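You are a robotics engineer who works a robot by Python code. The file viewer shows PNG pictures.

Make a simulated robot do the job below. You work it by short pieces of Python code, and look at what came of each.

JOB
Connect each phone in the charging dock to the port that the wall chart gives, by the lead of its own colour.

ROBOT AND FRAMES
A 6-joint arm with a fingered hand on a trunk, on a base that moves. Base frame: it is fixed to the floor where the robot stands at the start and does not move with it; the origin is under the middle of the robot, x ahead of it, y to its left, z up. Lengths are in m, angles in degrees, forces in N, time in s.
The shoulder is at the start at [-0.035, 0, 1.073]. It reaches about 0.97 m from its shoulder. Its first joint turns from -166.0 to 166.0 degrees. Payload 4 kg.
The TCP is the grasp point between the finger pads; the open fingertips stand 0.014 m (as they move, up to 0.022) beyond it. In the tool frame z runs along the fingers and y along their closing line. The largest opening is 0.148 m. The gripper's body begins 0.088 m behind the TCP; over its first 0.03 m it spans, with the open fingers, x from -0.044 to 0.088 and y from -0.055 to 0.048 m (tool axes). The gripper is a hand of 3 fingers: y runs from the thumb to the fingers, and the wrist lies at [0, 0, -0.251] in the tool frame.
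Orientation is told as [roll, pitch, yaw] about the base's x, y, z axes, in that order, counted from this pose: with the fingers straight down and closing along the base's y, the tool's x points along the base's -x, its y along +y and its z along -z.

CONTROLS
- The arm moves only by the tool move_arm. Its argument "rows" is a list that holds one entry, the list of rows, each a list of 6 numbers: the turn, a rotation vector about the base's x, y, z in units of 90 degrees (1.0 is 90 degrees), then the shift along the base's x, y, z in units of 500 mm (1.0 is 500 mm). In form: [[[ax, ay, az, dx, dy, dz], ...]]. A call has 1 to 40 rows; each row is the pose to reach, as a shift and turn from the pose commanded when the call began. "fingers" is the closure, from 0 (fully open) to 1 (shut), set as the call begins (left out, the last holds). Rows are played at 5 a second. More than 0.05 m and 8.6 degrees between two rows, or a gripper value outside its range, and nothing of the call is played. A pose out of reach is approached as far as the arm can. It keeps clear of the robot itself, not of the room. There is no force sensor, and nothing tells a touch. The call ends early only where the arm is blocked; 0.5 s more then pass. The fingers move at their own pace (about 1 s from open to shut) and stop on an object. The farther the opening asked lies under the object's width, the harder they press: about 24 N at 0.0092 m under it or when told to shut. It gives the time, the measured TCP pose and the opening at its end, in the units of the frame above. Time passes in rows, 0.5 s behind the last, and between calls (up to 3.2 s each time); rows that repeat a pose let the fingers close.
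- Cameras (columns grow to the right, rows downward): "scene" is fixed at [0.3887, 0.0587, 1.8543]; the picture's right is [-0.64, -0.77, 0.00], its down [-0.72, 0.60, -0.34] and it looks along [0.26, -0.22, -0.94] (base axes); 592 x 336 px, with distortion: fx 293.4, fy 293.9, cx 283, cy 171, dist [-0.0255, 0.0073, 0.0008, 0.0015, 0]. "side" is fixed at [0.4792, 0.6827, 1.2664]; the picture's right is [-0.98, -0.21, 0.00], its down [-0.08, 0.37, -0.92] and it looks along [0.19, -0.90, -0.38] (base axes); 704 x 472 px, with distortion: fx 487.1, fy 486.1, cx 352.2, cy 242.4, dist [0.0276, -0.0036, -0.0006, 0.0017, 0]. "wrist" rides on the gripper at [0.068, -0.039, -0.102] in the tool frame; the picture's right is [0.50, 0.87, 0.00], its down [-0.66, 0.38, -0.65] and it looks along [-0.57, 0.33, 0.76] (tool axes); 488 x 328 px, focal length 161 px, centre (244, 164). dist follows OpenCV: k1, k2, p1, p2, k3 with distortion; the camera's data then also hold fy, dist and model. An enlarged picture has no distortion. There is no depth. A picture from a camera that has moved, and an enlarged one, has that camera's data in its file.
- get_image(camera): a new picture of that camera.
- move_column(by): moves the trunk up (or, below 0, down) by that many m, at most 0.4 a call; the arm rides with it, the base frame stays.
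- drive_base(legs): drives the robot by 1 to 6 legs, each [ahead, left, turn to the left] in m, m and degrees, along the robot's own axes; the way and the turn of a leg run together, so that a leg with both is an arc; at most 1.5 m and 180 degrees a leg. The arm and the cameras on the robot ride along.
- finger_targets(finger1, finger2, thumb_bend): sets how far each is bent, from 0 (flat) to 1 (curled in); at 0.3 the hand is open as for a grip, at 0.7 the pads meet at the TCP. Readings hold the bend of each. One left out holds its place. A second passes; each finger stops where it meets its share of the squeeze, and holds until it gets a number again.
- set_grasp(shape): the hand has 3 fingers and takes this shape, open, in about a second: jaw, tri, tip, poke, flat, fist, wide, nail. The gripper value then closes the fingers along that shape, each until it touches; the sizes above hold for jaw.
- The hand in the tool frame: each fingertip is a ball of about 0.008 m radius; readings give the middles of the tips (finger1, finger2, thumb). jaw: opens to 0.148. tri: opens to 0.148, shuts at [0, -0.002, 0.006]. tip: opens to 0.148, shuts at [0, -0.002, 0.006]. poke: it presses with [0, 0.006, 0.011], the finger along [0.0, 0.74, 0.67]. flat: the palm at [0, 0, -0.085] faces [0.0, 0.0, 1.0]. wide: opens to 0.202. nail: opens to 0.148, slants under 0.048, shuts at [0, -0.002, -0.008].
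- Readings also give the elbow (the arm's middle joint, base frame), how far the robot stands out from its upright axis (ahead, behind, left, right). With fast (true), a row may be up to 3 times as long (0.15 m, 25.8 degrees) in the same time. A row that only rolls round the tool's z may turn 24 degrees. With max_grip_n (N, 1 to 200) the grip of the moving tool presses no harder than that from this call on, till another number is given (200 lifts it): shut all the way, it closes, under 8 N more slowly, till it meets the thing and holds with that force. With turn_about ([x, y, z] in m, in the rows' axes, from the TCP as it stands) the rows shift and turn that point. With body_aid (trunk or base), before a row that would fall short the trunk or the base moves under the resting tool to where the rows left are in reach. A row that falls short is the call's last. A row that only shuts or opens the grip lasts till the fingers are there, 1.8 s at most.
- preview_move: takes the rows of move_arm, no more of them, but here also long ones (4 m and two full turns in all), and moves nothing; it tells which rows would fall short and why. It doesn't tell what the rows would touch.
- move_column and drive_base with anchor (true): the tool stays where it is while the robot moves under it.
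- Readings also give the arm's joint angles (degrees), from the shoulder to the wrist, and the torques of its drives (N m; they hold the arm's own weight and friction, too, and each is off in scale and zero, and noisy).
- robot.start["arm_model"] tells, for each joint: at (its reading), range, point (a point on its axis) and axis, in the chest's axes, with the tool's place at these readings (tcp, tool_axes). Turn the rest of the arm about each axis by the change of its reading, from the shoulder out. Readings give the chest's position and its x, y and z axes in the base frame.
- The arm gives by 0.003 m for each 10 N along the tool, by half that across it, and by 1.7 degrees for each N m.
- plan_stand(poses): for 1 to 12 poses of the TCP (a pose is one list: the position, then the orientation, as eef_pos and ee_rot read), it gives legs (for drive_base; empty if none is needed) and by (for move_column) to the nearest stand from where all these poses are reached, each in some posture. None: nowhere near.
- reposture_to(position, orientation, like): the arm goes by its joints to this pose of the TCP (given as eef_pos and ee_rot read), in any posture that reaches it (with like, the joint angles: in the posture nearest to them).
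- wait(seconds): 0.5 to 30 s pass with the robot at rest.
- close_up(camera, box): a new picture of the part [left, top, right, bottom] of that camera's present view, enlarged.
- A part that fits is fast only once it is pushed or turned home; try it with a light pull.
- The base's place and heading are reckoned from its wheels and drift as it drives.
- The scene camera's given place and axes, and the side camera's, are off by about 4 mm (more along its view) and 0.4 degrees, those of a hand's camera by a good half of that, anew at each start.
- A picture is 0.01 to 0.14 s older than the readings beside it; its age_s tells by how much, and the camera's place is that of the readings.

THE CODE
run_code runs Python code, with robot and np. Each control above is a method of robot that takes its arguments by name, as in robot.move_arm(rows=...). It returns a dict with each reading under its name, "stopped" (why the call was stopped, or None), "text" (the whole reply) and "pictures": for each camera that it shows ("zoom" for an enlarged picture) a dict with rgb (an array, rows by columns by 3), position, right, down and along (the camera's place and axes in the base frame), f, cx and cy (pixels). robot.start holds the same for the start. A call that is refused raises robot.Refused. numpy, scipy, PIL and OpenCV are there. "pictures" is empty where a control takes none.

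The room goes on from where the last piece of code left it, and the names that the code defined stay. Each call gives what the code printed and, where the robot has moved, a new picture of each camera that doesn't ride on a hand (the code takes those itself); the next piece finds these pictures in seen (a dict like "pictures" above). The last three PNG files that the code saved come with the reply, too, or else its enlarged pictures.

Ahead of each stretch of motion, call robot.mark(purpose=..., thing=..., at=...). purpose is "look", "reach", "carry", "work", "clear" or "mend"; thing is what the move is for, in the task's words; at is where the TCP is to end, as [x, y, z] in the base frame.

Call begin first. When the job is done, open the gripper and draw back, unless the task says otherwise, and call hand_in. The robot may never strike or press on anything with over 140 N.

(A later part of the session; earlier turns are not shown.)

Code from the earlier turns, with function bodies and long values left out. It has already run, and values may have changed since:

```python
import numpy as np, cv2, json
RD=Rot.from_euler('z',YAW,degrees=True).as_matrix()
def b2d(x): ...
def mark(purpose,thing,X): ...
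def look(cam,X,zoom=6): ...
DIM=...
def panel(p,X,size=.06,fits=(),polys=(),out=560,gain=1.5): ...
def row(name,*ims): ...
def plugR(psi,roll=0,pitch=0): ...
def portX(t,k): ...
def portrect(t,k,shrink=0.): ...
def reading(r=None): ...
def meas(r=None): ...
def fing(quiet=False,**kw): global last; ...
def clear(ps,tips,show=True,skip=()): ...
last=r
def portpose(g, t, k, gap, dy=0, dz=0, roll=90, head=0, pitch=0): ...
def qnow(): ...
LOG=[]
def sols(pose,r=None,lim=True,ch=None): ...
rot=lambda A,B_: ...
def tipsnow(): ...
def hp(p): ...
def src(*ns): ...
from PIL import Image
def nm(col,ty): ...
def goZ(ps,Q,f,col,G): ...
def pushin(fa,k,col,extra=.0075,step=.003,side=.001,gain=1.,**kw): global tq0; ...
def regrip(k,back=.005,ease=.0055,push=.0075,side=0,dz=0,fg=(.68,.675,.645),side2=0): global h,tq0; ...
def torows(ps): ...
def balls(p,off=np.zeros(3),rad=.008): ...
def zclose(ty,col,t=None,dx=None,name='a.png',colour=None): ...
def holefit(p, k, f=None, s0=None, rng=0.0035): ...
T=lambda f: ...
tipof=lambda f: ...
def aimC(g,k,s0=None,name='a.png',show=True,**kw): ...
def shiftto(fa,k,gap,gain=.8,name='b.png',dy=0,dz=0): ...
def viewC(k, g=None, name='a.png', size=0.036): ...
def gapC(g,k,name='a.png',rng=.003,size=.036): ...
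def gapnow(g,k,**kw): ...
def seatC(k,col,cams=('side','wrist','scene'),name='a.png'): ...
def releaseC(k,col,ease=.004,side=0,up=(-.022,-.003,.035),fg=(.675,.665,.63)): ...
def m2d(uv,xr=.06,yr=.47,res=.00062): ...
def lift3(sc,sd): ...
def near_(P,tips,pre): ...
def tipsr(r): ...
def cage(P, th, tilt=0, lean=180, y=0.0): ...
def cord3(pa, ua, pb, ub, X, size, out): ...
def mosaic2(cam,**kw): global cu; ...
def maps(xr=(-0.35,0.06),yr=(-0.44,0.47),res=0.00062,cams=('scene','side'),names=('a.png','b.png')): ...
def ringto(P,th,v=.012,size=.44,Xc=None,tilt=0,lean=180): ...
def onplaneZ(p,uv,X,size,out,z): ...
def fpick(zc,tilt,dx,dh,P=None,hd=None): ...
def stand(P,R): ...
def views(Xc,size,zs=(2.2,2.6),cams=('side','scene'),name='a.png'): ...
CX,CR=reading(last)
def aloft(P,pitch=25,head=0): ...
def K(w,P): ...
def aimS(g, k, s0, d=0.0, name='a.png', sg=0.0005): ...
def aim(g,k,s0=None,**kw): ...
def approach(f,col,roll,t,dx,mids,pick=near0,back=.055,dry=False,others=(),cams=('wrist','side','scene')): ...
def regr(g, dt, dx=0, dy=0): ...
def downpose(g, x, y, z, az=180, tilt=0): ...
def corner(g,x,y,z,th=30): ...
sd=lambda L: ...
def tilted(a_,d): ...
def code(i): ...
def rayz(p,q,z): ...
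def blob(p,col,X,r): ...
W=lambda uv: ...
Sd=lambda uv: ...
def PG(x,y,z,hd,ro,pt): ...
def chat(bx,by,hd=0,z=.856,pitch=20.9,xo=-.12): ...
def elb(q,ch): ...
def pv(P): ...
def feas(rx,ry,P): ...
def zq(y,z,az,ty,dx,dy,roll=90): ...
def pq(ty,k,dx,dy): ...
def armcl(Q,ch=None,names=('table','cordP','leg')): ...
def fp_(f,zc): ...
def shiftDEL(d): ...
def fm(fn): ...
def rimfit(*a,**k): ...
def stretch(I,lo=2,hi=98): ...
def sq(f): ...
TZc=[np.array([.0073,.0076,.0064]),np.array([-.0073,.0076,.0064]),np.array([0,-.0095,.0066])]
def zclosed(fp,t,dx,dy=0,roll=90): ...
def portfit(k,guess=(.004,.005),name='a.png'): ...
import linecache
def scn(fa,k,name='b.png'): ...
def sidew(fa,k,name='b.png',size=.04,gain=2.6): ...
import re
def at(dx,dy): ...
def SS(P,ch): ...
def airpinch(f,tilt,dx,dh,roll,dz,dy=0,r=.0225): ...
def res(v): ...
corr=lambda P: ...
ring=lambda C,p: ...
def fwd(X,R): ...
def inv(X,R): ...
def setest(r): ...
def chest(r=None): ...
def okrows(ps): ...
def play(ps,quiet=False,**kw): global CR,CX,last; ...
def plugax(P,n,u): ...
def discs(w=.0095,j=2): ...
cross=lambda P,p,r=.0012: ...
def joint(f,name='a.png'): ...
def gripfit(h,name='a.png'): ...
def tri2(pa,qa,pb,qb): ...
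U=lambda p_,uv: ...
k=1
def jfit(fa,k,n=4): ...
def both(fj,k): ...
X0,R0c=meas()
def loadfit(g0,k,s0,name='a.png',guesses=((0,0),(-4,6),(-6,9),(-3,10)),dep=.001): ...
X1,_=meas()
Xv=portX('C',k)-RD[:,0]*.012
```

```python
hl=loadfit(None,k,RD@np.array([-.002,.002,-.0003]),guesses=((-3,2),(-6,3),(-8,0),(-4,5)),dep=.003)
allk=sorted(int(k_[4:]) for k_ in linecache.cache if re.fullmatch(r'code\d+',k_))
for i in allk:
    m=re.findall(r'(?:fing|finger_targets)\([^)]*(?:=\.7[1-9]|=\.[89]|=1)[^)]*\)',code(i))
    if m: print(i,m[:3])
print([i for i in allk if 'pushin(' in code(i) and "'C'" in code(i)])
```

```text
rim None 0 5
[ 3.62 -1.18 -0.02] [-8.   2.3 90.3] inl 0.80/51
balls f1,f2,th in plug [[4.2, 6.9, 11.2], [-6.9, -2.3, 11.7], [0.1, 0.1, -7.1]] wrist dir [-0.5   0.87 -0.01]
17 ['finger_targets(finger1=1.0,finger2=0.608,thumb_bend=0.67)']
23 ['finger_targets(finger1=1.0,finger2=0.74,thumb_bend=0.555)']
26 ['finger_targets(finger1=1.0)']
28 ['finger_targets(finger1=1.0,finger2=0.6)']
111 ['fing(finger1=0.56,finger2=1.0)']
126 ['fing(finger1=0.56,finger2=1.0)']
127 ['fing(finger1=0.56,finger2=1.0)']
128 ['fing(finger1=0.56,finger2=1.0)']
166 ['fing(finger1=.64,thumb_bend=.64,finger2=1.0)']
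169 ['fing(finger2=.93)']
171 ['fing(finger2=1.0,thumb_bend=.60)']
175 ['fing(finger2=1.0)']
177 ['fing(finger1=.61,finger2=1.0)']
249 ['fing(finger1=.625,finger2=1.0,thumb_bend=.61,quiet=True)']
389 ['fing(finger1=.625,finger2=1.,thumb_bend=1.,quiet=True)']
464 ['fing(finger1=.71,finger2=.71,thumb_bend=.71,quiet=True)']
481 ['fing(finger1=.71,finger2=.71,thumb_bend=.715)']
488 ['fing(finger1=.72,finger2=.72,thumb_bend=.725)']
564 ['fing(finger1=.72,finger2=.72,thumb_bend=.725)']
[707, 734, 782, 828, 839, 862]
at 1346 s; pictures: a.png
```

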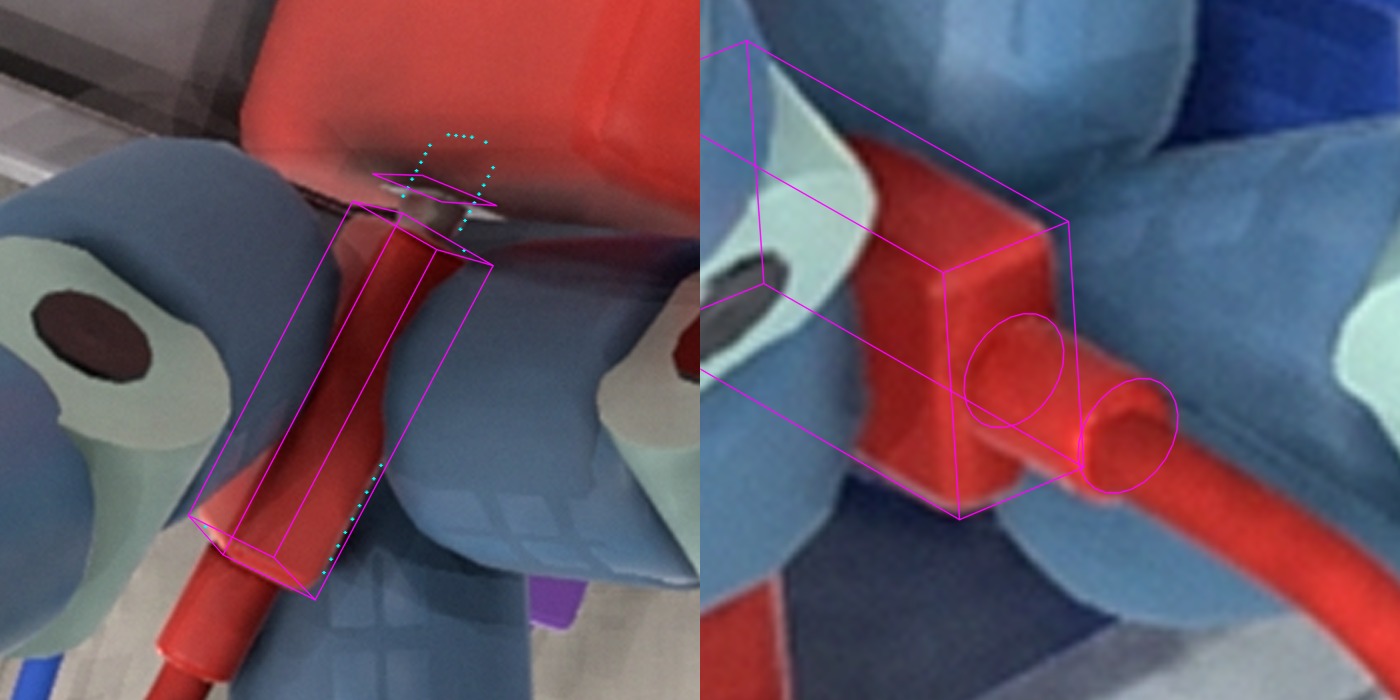

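```python
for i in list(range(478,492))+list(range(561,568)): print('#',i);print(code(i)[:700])
Image.new('RGB',(8,8)).save('a.png')
```

```text
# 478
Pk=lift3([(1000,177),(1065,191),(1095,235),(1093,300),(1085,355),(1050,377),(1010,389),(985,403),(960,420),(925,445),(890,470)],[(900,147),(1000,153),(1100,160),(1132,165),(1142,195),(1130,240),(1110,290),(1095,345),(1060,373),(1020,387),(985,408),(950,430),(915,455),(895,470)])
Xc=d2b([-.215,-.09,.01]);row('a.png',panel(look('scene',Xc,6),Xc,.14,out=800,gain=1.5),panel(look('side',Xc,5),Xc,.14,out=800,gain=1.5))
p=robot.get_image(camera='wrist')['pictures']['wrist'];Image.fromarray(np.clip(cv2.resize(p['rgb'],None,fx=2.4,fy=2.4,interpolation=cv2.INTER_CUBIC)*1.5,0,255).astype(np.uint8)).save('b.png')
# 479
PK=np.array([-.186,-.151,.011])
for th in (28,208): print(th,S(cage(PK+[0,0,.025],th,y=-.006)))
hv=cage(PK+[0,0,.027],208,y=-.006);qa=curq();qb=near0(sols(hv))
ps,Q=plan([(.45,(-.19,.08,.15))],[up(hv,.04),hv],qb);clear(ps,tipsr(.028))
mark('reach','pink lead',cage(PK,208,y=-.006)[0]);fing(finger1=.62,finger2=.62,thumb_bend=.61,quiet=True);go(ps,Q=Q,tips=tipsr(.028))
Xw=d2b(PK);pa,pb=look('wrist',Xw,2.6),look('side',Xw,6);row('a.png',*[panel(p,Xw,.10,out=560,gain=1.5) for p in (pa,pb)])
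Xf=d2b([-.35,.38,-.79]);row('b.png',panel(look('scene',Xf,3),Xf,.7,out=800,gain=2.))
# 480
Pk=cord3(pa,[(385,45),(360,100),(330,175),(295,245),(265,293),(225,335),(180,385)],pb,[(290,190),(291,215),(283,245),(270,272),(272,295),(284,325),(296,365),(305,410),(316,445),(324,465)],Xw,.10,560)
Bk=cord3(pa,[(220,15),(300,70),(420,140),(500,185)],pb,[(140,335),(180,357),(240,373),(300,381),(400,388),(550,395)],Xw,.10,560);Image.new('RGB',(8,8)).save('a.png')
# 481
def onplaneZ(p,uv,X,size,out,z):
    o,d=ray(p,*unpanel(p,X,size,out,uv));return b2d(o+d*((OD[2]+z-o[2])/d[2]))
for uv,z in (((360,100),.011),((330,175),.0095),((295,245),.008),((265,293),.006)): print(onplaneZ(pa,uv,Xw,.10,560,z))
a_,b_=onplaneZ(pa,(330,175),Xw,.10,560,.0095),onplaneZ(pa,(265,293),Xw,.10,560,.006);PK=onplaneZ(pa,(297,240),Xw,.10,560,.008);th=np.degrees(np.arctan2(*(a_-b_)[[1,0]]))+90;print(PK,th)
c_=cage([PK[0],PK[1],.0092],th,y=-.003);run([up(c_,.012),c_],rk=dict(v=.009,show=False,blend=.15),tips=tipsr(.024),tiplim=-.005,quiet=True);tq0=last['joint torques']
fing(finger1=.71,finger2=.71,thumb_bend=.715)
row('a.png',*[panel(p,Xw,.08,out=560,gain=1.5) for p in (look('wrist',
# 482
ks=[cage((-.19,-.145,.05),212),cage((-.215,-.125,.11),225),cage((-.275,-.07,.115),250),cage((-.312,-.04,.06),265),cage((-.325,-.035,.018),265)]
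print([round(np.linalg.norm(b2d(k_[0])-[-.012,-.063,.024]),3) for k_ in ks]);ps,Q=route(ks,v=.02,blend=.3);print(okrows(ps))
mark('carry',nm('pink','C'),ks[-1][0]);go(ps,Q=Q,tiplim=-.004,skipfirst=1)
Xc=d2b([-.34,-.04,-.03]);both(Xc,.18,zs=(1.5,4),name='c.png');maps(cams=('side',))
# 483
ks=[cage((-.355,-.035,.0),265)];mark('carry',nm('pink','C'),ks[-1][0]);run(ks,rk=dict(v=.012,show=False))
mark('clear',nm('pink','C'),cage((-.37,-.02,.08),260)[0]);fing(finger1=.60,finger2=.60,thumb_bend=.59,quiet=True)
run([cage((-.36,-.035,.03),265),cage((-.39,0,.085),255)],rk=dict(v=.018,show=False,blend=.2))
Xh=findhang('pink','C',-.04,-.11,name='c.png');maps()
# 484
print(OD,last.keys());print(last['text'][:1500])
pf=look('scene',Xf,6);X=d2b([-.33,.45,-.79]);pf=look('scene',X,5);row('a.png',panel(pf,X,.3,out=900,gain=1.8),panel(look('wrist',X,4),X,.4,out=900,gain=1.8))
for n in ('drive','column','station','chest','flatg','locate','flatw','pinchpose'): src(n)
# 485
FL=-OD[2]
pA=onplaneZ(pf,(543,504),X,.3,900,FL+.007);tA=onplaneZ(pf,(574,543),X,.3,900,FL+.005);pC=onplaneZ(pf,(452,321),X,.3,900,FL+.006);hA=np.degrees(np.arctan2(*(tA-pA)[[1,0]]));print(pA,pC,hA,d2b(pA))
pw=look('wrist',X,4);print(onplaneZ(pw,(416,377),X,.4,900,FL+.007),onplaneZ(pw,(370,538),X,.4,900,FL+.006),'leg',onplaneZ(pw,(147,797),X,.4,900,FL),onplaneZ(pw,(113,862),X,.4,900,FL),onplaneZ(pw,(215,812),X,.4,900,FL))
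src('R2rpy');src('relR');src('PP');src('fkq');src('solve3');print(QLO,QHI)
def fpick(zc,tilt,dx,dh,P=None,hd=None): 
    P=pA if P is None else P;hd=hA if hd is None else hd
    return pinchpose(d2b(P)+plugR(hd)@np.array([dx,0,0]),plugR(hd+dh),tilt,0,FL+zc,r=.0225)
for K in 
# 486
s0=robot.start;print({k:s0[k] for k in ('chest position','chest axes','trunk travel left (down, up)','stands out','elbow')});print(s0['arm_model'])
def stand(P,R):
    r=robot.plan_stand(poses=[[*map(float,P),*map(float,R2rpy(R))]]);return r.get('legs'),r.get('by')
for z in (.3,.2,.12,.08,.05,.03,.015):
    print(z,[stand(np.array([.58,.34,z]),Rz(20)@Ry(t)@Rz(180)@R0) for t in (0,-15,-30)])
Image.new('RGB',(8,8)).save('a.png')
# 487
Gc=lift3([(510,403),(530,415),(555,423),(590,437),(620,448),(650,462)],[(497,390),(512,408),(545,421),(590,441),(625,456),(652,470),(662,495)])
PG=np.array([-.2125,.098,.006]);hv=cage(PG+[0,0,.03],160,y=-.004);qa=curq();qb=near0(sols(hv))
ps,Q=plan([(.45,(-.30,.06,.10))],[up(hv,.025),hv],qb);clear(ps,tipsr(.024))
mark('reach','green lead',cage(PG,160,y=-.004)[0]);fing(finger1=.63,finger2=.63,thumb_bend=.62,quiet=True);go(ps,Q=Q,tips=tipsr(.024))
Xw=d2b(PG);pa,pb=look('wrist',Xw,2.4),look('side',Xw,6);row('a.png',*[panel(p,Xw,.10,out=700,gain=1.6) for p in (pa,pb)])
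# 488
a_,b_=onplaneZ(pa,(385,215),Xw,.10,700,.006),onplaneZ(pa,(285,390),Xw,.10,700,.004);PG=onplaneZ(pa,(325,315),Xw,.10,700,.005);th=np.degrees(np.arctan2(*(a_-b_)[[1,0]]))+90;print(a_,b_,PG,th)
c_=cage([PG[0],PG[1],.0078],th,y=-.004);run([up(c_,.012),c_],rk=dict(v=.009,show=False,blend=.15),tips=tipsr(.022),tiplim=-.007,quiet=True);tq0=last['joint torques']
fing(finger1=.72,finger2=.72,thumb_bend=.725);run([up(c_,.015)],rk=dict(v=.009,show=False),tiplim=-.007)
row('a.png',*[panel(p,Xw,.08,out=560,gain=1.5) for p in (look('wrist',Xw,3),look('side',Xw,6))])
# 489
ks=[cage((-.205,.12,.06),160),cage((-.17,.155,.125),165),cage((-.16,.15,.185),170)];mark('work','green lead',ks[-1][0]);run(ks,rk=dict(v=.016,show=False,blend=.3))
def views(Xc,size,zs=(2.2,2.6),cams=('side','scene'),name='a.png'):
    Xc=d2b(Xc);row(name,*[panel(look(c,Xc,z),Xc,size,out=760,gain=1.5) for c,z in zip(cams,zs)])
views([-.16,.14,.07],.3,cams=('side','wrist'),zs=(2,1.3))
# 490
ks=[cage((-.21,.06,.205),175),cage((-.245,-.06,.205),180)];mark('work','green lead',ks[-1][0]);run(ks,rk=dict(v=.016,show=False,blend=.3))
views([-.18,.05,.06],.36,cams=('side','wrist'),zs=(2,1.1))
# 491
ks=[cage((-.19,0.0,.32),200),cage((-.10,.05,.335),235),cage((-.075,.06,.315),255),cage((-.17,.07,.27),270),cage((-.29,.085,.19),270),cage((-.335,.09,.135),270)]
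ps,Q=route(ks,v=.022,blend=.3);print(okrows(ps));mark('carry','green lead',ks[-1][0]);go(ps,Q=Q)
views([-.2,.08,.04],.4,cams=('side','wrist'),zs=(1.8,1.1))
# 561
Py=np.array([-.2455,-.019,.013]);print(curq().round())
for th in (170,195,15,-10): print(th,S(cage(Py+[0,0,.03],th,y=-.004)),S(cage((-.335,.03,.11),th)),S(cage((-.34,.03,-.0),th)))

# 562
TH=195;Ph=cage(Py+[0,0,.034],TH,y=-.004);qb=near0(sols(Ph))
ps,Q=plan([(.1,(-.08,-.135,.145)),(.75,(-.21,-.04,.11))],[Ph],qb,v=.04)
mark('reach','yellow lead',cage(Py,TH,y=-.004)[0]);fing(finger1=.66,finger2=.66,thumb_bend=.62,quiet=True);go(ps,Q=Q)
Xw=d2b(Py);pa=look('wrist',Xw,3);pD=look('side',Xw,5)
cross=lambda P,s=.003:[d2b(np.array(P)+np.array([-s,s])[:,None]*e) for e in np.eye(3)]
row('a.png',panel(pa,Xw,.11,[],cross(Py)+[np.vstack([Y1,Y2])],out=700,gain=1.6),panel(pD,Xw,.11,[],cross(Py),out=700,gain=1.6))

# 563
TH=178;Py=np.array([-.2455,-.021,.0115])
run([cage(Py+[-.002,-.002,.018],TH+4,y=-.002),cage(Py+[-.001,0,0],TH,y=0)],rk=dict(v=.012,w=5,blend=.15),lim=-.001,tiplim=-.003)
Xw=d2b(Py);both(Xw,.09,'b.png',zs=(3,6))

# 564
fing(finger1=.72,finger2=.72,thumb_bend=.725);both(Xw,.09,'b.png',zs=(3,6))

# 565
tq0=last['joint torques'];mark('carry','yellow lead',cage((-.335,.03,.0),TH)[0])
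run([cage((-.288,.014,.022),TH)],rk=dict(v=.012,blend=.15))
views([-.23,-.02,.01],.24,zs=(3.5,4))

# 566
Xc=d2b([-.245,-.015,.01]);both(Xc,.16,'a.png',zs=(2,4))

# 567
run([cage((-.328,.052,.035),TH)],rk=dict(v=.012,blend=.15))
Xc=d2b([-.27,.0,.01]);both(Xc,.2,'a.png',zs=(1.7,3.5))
at 1346 s; pictures: a.png
```

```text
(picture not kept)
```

```python
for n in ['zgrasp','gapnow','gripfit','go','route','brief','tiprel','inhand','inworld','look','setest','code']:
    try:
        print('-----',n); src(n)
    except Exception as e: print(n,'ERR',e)
print(TZc)
s0=RD@np.array([-.002,.002,-.0003])
hl=loadfit(None,1,s0,guesses=((0,0),(-5,2),(-8,2),(-10,4)),dep=.0033)
print(last['text'][:1500])
```

```text
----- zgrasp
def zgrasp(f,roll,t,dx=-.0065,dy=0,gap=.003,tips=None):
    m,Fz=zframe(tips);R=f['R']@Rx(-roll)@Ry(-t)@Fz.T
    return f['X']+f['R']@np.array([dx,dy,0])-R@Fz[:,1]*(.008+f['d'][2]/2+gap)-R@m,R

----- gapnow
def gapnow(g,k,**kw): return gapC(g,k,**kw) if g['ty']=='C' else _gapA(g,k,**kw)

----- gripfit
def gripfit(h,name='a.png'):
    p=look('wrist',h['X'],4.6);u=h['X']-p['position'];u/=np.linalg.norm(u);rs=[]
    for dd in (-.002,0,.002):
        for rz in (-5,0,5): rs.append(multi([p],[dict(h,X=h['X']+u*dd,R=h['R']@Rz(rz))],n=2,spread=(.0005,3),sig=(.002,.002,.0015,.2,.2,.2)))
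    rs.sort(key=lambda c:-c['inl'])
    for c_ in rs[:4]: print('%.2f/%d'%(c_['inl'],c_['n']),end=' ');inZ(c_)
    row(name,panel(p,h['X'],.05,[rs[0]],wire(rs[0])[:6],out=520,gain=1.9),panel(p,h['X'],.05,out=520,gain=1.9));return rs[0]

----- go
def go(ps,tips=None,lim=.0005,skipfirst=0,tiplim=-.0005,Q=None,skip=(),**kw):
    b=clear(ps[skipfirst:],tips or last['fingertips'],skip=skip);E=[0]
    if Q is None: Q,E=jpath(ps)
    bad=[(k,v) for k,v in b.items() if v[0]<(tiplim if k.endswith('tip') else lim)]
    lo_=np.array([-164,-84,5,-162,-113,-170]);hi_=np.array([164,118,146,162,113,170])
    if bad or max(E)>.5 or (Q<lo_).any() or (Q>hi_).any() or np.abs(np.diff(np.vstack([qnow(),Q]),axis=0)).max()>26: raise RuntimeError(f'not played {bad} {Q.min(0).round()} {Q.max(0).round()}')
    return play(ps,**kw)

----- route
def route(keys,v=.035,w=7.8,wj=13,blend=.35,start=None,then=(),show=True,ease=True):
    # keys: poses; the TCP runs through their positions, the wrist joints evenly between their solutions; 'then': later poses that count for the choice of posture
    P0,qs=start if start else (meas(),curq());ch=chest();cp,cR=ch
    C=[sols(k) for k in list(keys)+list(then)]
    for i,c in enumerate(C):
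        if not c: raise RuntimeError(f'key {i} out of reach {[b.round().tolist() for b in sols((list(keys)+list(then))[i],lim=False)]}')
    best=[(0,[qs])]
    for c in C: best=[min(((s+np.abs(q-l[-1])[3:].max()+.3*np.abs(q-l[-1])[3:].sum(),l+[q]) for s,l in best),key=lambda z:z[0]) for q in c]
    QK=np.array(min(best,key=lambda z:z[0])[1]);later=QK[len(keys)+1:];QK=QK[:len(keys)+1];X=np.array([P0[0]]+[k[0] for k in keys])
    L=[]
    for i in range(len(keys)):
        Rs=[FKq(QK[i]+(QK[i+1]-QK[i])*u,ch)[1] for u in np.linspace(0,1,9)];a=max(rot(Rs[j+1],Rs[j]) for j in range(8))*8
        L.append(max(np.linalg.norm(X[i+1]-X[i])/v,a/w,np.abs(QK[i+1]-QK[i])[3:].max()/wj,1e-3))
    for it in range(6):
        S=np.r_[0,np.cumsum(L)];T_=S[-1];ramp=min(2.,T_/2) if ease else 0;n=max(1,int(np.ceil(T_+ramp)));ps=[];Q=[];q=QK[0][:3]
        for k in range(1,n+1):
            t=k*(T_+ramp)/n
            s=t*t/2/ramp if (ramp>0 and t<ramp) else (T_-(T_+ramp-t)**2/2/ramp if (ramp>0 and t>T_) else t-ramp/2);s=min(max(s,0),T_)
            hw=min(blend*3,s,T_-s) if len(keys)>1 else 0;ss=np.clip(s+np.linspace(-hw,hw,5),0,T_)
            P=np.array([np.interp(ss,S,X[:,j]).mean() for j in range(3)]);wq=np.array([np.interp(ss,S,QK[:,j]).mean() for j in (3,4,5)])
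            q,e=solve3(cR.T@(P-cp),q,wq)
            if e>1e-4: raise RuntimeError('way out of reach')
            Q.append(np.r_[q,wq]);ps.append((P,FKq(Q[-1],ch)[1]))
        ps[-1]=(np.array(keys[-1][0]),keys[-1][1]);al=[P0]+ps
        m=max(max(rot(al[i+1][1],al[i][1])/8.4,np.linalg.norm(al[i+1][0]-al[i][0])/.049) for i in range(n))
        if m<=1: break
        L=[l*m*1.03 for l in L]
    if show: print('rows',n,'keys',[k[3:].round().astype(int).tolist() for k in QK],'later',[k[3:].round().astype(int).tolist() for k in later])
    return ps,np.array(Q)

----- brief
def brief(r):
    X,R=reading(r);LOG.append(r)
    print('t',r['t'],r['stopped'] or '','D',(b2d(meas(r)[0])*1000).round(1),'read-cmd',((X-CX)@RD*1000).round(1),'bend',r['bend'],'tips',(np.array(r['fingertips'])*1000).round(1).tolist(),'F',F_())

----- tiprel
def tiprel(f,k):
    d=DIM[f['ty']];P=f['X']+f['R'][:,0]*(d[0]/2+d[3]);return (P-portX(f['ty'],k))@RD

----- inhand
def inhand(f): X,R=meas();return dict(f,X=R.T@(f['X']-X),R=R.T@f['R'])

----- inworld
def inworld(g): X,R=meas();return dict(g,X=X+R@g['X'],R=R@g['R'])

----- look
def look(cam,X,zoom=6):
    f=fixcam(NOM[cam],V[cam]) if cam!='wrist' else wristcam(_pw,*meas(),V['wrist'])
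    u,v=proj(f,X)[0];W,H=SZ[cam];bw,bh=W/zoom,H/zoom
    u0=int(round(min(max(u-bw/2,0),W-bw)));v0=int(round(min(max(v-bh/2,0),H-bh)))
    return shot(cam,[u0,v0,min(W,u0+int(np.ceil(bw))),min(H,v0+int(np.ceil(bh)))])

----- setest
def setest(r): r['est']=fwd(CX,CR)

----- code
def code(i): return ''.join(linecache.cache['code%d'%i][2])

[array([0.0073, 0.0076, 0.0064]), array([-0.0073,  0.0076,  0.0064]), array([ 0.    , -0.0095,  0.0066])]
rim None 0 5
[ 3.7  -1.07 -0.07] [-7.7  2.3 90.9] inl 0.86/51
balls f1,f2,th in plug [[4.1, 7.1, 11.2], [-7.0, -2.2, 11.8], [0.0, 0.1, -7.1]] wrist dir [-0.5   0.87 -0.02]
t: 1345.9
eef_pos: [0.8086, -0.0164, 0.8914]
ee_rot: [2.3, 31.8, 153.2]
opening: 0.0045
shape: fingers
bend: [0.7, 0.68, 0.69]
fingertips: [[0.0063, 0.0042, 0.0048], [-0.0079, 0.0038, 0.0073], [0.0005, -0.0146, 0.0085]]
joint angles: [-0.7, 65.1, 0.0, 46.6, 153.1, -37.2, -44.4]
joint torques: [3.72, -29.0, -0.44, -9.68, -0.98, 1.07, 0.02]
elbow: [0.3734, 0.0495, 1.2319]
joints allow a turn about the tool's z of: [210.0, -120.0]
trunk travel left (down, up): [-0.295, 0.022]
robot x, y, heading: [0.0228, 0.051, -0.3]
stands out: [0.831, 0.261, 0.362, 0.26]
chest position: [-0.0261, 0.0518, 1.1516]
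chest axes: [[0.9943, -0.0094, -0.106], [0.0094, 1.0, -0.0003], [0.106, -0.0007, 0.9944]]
at 1346 s; pictures: a.png
```

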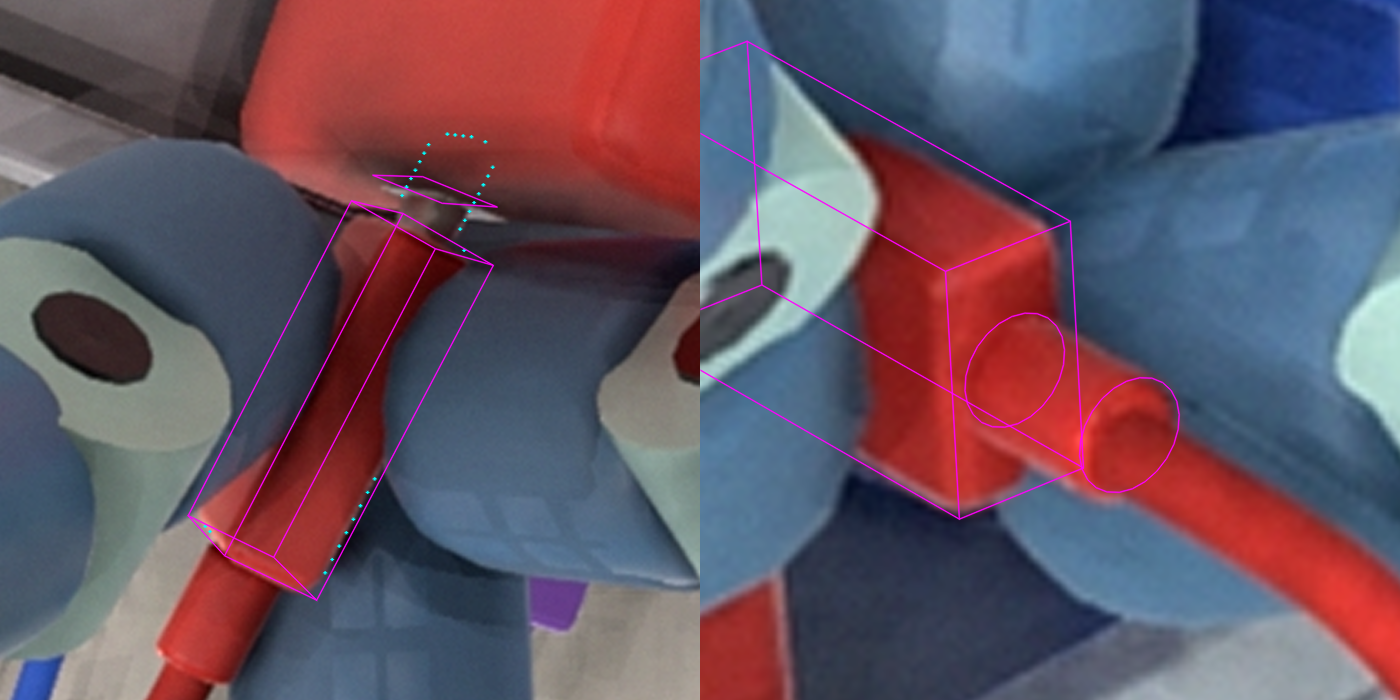

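```python
X0,R0c=meas();mark('mend',nm('red','C'),X0+RD@np.array([-.0025,0,0]))
play([(X0+RD@np.array([-.0025,0,0]),R0c)])
s0=RD@np.array([.0002,.0008,0])
hl=loadfit(None,1,s0,guesses=((0,0),(-3,2),(-6,2),(3,2)),dep=.0033)
```

```text
t 1346.8  D [-13.7 181.7  91.7] read-cmd [ 0.2  4.3 -2.1] bend [0.66, 0.69, 0.7] tips [[11.3, 8.9, 8.0], [-4.1, 12.8, 5.2], [-0.4, -7.0, 5.7]] F [ 1.5  7.5 -2.1]
rim None 0 8
[ 3.56 -0.27 -0.14] [-5.7  4.2 87.1] inl 0.50/28
balls f1,f2,th in plug [[10.0, 6.6, 17.8], [-4.9, 1.8, 21.8], [-1.6, 3.4, 2.0]] wrist dir [-0.47  0.88  0.02]
at 1347 s; pictures: scene, side, a.png
```

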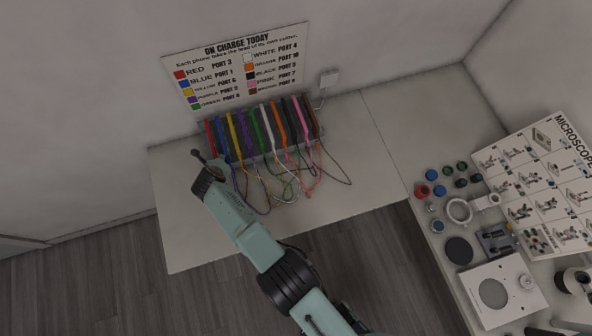

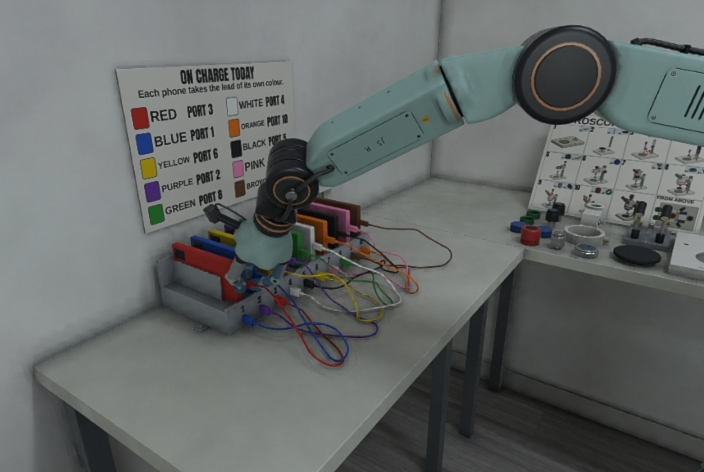

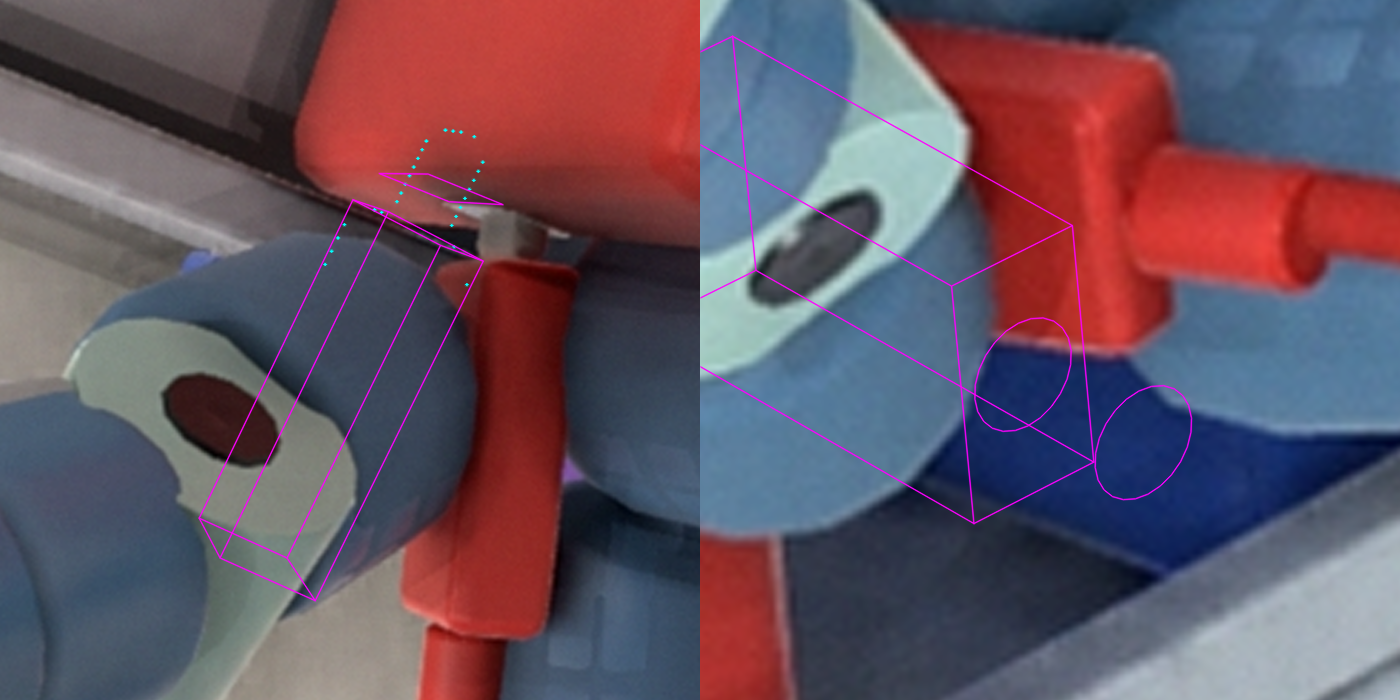

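```python
r=robot.get_image(camera='wrist');print(r['text'][:1200])
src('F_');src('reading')
P=portX('C',1)
pw=look('wrist',P-RD[:,0]*.012,3);pS=look('side',P-RD[:,0]*.012,6);pC=look('scene',P-RD[:,0]*.012,6)
row('a.png',panel(pw,P-RD[:,0]*.012,.07,[],[portrect('C',1)],out=700,gain=1.7),panel(pS,P-RD[:,0]*.012,.08,[],[portrect('C',1)],out=700,gain=2.2))
```

```text
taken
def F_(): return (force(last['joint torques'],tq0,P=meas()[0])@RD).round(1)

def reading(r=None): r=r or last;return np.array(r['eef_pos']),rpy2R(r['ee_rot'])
at 1347 s; pictures: a.png
```

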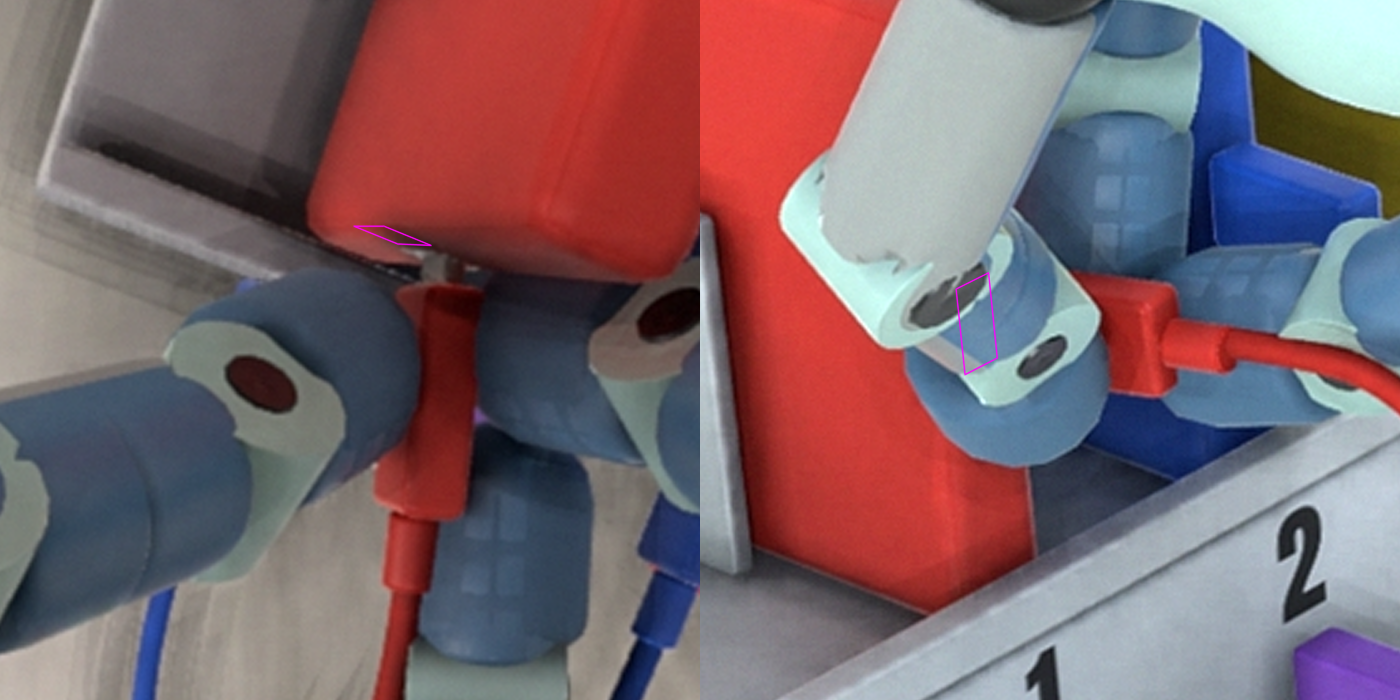

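```python
print(b2d(portX('C',1))*1e3)
s0=RD@np.array([.0005,.0045,-.0018])
hl=loadfit(None,1,s0,guesses=((15,0),(18,-3),(20,-6),(16,-8)),dep=.003)
X0,R0c=meas();print('tool axes in D',(RD.T@R0c).round(2).T.tolist())
print('TCP rel port',((X0-portX('C',1))@RD*1e3).round(1))
for r_ in LOG[-16:]: print(r_['t'],(b2d(meas(r_)[0])*1e3).round(1),r_['bend'],(np.array(r_['fingertips'])*1e3).round(1).tolist())
```

```text
[  6.0189 189.1608  84.588 ]
rim None 0 11
[3.75 1.41 1.01] [15.9 -0.8 88.8] inl 0.68/44
balls f1,f2,th in plug [[4.2, 3.5, 11.3], [-10.7, -2.4, 9.8], [-0.4, -1.0, -7.5]] wrist dir [-0.5   0.84 -0.2 ]
tool axes in D [[0.84, -0.06, 0.53], [-0.09, -1.0, 0.04], [0.53, -0.08, -0.85]]
TCP rel port [-19.7  -7.5   7.2]
1291.5 [ -9.4 141.8  90.4] [0.7, 0.69, 0.69] [[6.1, 5.0, 6.2], [-8.1, 5.4, 7.3], [-0.1, -10.6, 5.6]]
1302.3 [-376.5   92.6  -90. ] [0.7, 0.69, 0.6] [[7.2, 3.9, 7.0], [-8.1, 4.2, 6.1], [-0.3, -28.2, 6.1]]
1305.7 [-344.7   99.6 -120.8] [0.68, 0.68, 0.7] [[7.5, 8.0, 6.9], [-7.0, 9.2, 6.4], [-0.7, -7.4, 7.0]]
1312.5 [-30.6 188.7  92. ] [0.68, 0.68, 0.7] [[7.6, 6.9, 7.9], [-7.1, 7.4, 6.1], [0.3, -8.8, 7.1]]
1316.3 [-12.  185.9  90.2] [0.71, 0.7, 0.69] [[5.4, 3.3, 4.4], [-8.3, 1.5, 5.8], [-0.4, -11.6, 7.3]]
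1317.6 [-38.  189.9  95.2] [0.69, 0.67, 0.7] [[5.9, 8.4, 6.3], [-10.0, 8.8, 6.5], [-0.2, -6.3, 5.0]]
1324.6 [-345.1  100.6 -123.6] [0.69, 0.71, 0.67] [[8.7, 0.9, 6.8], [-4.1, 4.8, 5.6], [0.0, -11.7, 6.1]]
1327.2 [-371.   105.6  -99.6] [0.7, 0.7, 0.59] [[8.0, 4.2, 5.8], [-6.8, 4.0, 5.8], [-0.1, -27.8, 5.8]]
1331.5 [-341.5  127.2 -118.8] [0.68, 0.68, 0.7] [[8.2, 8.8, 7.4], [-6.9, 8.0, 7.3], [-0.2, -9.4, 6.8]]
1338.1 [-30.7 187.7  91.1] [0.69, 0.69, 0.7] [[7.0, 7.4, 6.7], [-6.7, 7.1, 6.7], [-0.3, -8.8, 6.4]]
1341.1 [-20.8 188.4  90.4] [0.69, 0.68, 0.7] [[7.0, 7.4, 6.7], [-7.7, 6.5, 7.0], [-0.3, -8.8, 6.4]]
1342.2 [-17.8 187.7  90.4] [0.69, 0.68, 0.7] [[7.0, 7.4, 6.7], [-7.7, 6.5, 7.0], [-0.4, -11.1, 7.0]]
1343.4 [-17.6 184.1  91.7] [0.69, 0.68, 0.69] [[7.3, 4.6, 6.6], [-7.6, 6.1, 6.7], [-0.4, -12.5, 7.4]]
1344.6 [-14.8 185.7  91.7] [0.71, 0.69, 0.69] [[5.6, 2.8, 4.9], [-9.6, 1.4, 5.9], [0.6, -15.0, 7.7]]
1345.9 [-11.2 181.7  91.7] [0.7, 0.68, 0.69] [[6.3, 4.2, 4.8], [-7.9, 3.8, 7.3], [0.5, -14.6, 8.5]]
1346.8 [-13.7 181.7  91.7] [0.66, 0.69, 0.7] [[11.3, 8.9, 8.0], [-4.1, 12.8, 5.2], [-0.4, -7.0, 5.7]]
at 1347 s; pictures: a.png
```

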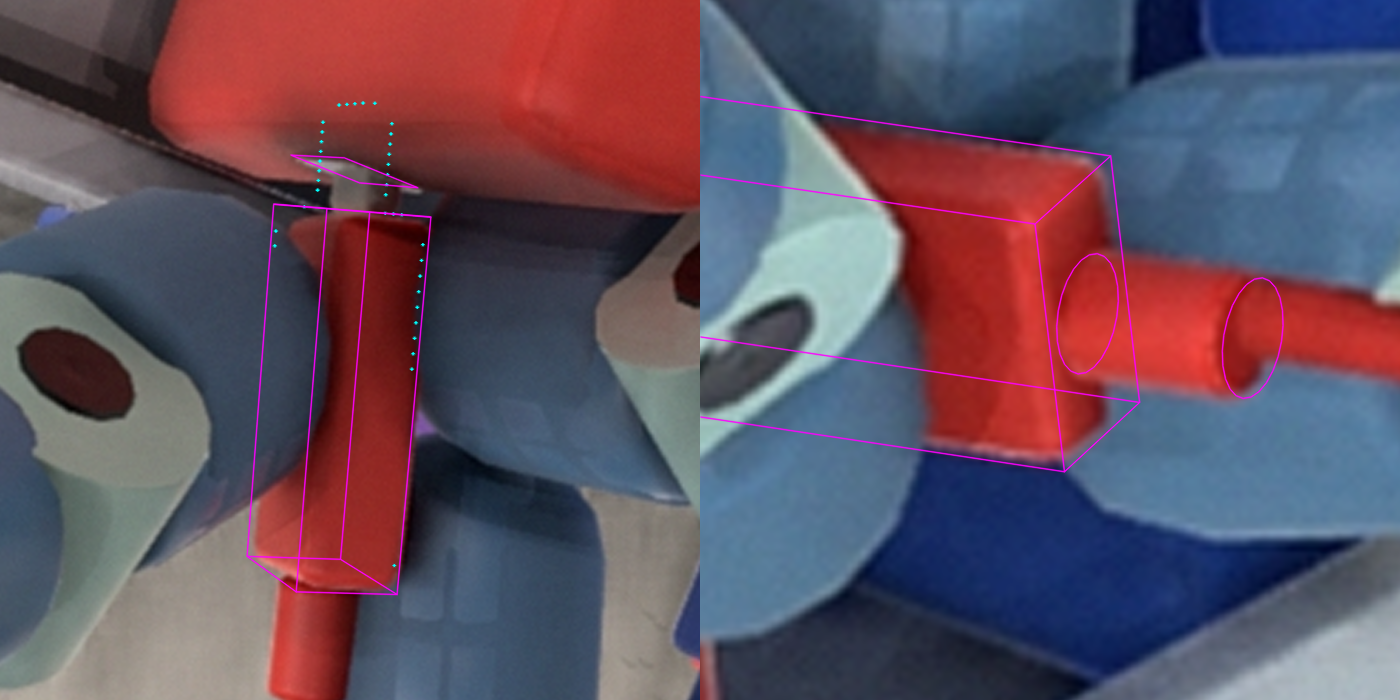

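```python
X0,R0c=meas();mark('mend',nm('red','C'),X0+RD@np.array([0,.0063,-.0004]))
play([(X0+RD@np.array([0,.003,-.0002]),R0c),(X0+RD@np.array([0,.0063,-.0004]),R0c)])
s0=(reading()[0]-CX)+RD@np.array([.0002,.0004,.0002])
hl=loadfit(None,1,s0,guesses=((0,0),(4,0),(-4,2),(8,0)),dep=.003)
```

```text
t 1347.7  D [-13.7 188.   91.3] read-cmd [0.4 0.2 0.9] bend [0.69, 0.7, 0.68] tips [[7.6, 4.8, 6.9], [-9.2, 1.1, 6.6], [-0.3, -13.9, 7.5]] F [ 0.1  0.2 -1.4]
rim None 0 9
[ 3.55 -1.22  1.25] [-6.   4.9 90.3] inl 0.29/41
balls f1,f2,th in plug [[6.0, 6.1, 6.4], [-9.2, -1.5, 3.3], [-1.1, 1.2, -12.0]] wrist dir [-0.46  0.89 -0.03]
at 1348 s; pictures: scene, side, a.png
```

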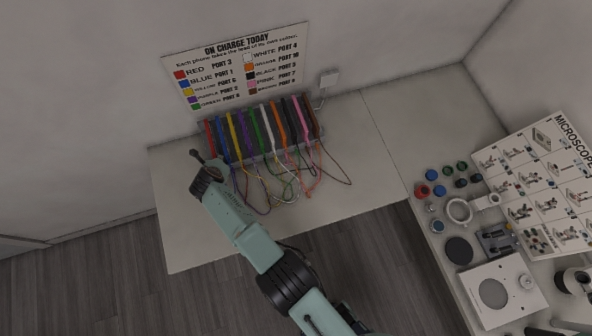

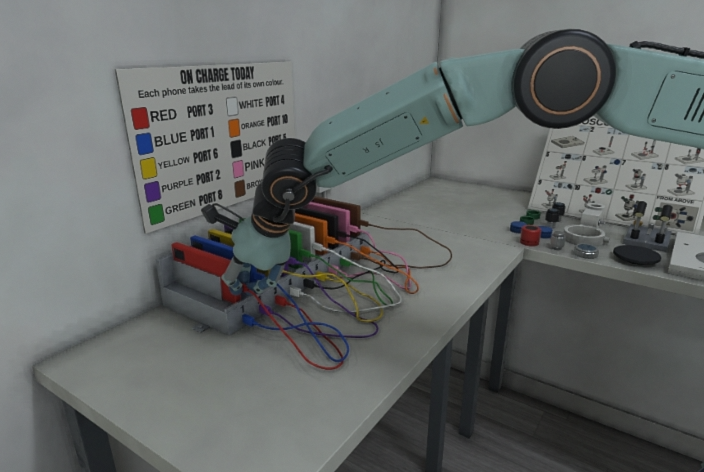

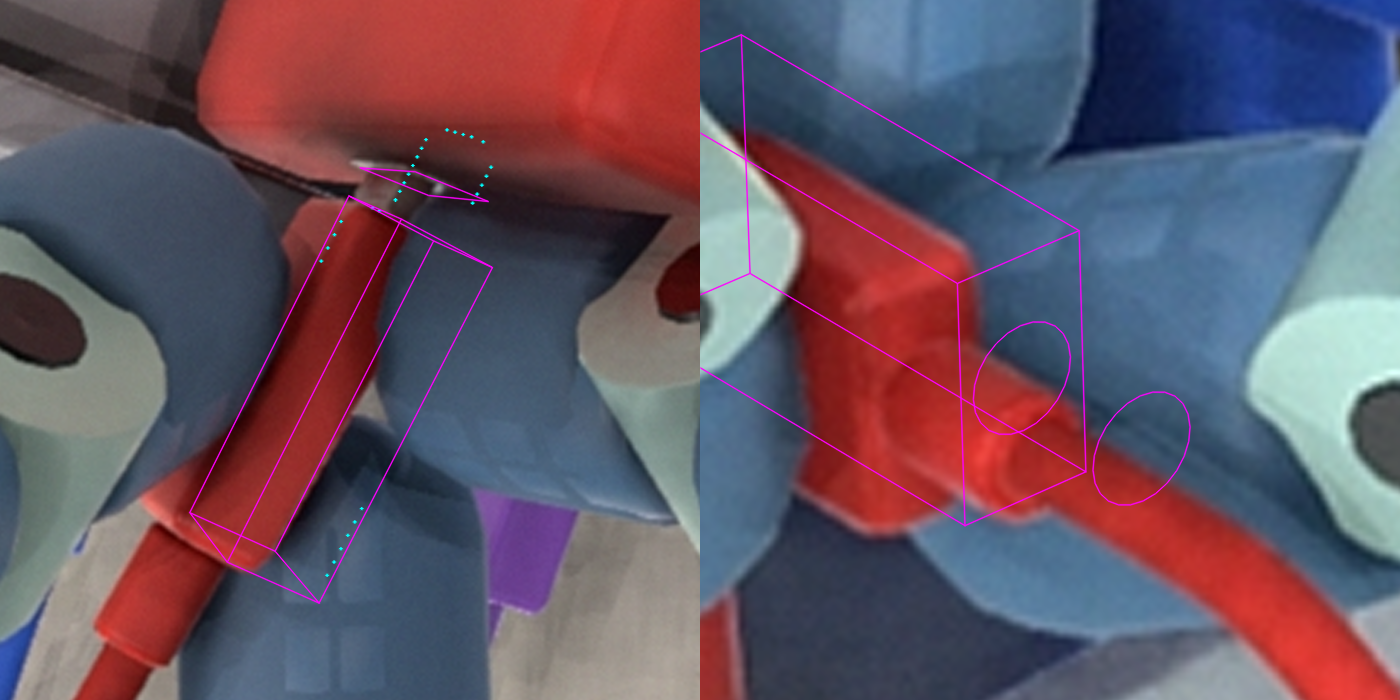

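```python
X0,R0c=meas();mark('mend',nm('red','C'),X0+RD@np.array([-.008,-.002,0]))
fing(finger1=.672,finger2=.668,thumb_bend=.655)
s0=(reading()[0]-CX)*.5+RD@np.array([.0002,.0012,.0002])
hl=loadfit(None,1,s0,guesses=((-6,2),(-10,3),(-14,3),(-10,8),(0,5)),dep=.003)
```

```text
t 1349.0  D [-13.7 188.   91.3] read-cmd [-0.2 -0.5  1.5] bend [0.68, 0.66, 0.66] tips [[8.6, 3.7, 7.5], [-14.2, 4.2, 5.7], [0.3, -20.7, 7.4]] F [ 0.7 -2.4  0.8]
rim None 0 9
[2.74 2.44 0.15] [-9.1  6.6 90.4] inl 0.63/76
balls f1,f2,th in plug [[8.5, 7.1, 9.1], [-12.7, -1.1, 11.5], [-0.8, 2.8, -14.5]] wrist dir [-0.43  0.9   0.  ]
at 1349 s; pictures: scene, side, a.png
```

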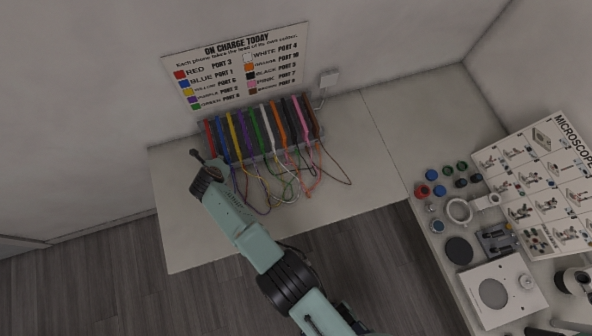

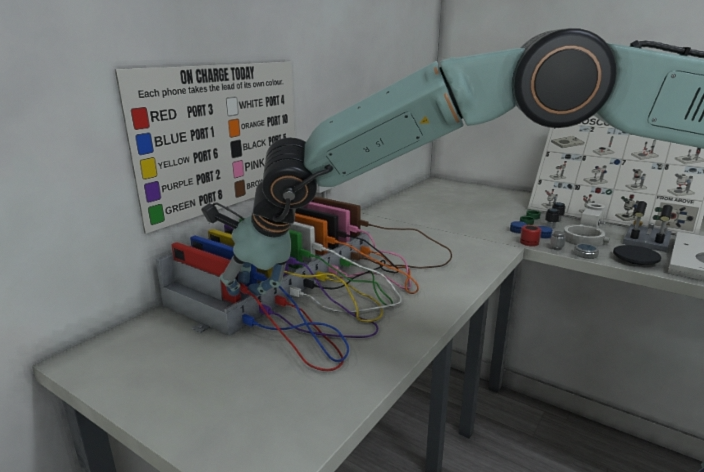

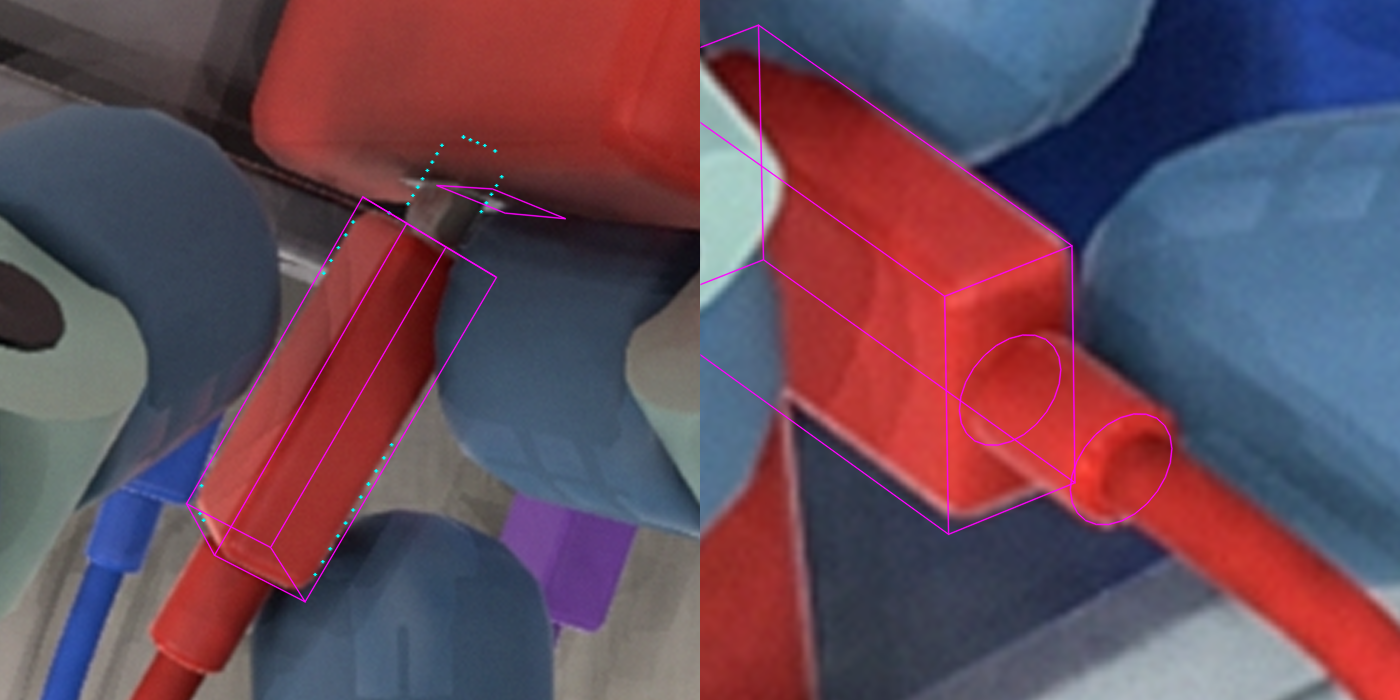

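```python
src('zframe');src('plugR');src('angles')
X0,R0c=meas();P=portX('C',1)
sh=RD@np.array([0,.0008,0])   # world = est + sh
def plugat(dep,yaw,pitch,dy):
    R_=plugR(yaw,90,pitch);return dict(X=P+RD@np.array([0,dy,0])+R_[:,0]*(dep-.0179)-sh,R=R_,ty='C',d=DIM['C'])
fp=plugat(.0027,0,6,.001)
for t in (26,30,34):
    Xg,Rg=zclosed(fp,t,-.009,0)
    print(t,((Xg-P)@RD*1e3).round(1),'rot from now %.1f'%rot(Rg,R0c),[(fp['R'].T@(Xg+Rg@t_-fp['X'])*1e3).round(1).tolist() for t_ in TZc])
    clear([(Xg,Rg)],tipsnow())
    g=dict(fp,X=Rg.T@(fp['X']-Xg),R=Rg.T@fp['R'])
    Xe,Re=portpose(g,'C',1,-.0064-.003);print('  home',((Xe-P)@RD*1e3).round(1),sols((Xe,Re)));clear([(Xe,Re)],TZc)
print('now',((X0-P)@RD*1e3).round(1),qnow().round())
```

```text
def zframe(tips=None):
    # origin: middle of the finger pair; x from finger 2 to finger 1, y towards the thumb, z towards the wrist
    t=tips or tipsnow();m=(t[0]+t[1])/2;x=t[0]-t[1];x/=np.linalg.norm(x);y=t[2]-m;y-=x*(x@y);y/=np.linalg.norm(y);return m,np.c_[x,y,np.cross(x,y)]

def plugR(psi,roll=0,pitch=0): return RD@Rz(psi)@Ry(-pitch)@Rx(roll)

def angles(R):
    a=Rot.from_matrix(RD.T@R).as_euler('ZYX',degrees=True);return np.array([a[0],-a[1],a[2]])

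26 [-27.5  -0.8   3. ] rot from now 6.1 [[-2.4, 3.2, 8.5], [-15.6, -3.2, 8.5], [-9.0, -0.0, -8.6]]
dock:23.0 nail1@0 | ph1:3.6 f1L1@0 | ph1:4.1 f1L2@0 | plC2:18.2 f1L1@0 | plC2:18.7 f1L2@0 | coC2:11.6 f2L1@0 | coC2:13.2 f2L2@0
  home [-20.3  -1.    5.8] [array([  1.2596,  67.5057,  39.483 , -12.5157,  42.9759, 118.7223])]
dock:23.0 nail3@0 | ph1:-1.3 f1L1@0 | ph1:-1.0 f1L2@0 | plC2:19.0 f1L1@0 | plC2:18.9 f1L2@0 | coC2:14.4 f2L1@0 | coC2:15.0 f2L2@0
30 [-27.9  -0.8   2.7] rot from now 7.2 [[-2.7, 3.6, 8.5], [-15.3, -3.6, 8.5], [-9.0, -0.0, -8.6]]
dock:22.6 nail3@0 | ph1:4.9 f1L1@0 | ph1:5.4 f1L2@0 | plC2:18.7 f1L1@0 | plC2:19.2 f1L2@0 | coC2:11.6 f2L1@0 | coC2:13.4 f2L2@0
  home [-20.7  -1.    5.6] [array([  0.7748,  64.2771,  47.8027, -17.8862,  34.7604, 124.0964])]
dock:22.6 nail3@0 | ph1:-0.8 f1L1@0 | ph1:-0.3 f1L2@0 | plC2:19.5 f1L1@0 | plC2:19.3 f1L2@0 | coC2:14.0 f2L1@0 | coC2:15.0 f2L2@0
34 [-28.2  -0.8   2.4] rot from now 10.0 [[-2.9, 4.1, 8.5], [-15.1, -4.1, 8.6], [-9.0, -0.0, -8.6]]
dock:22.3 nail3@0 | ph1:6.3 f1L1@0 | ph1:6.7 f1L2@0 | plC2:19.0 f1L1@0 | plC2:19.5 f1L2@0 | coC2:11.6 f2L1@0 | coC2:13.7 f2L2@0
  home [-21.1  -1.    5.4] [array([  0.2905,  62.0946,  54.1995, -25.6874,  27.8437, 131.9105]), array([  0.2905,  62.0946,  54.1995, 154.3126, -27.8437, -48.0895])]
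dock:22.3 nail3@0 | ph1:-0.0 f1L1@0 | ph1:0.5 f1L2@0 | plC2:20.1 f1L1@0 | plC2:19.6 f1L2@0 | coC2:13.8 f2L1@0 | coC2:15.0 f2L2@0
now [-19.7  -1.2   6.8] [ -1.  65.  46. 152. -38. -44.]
at 1349 s; pictures: none, as the robot has not moved
```

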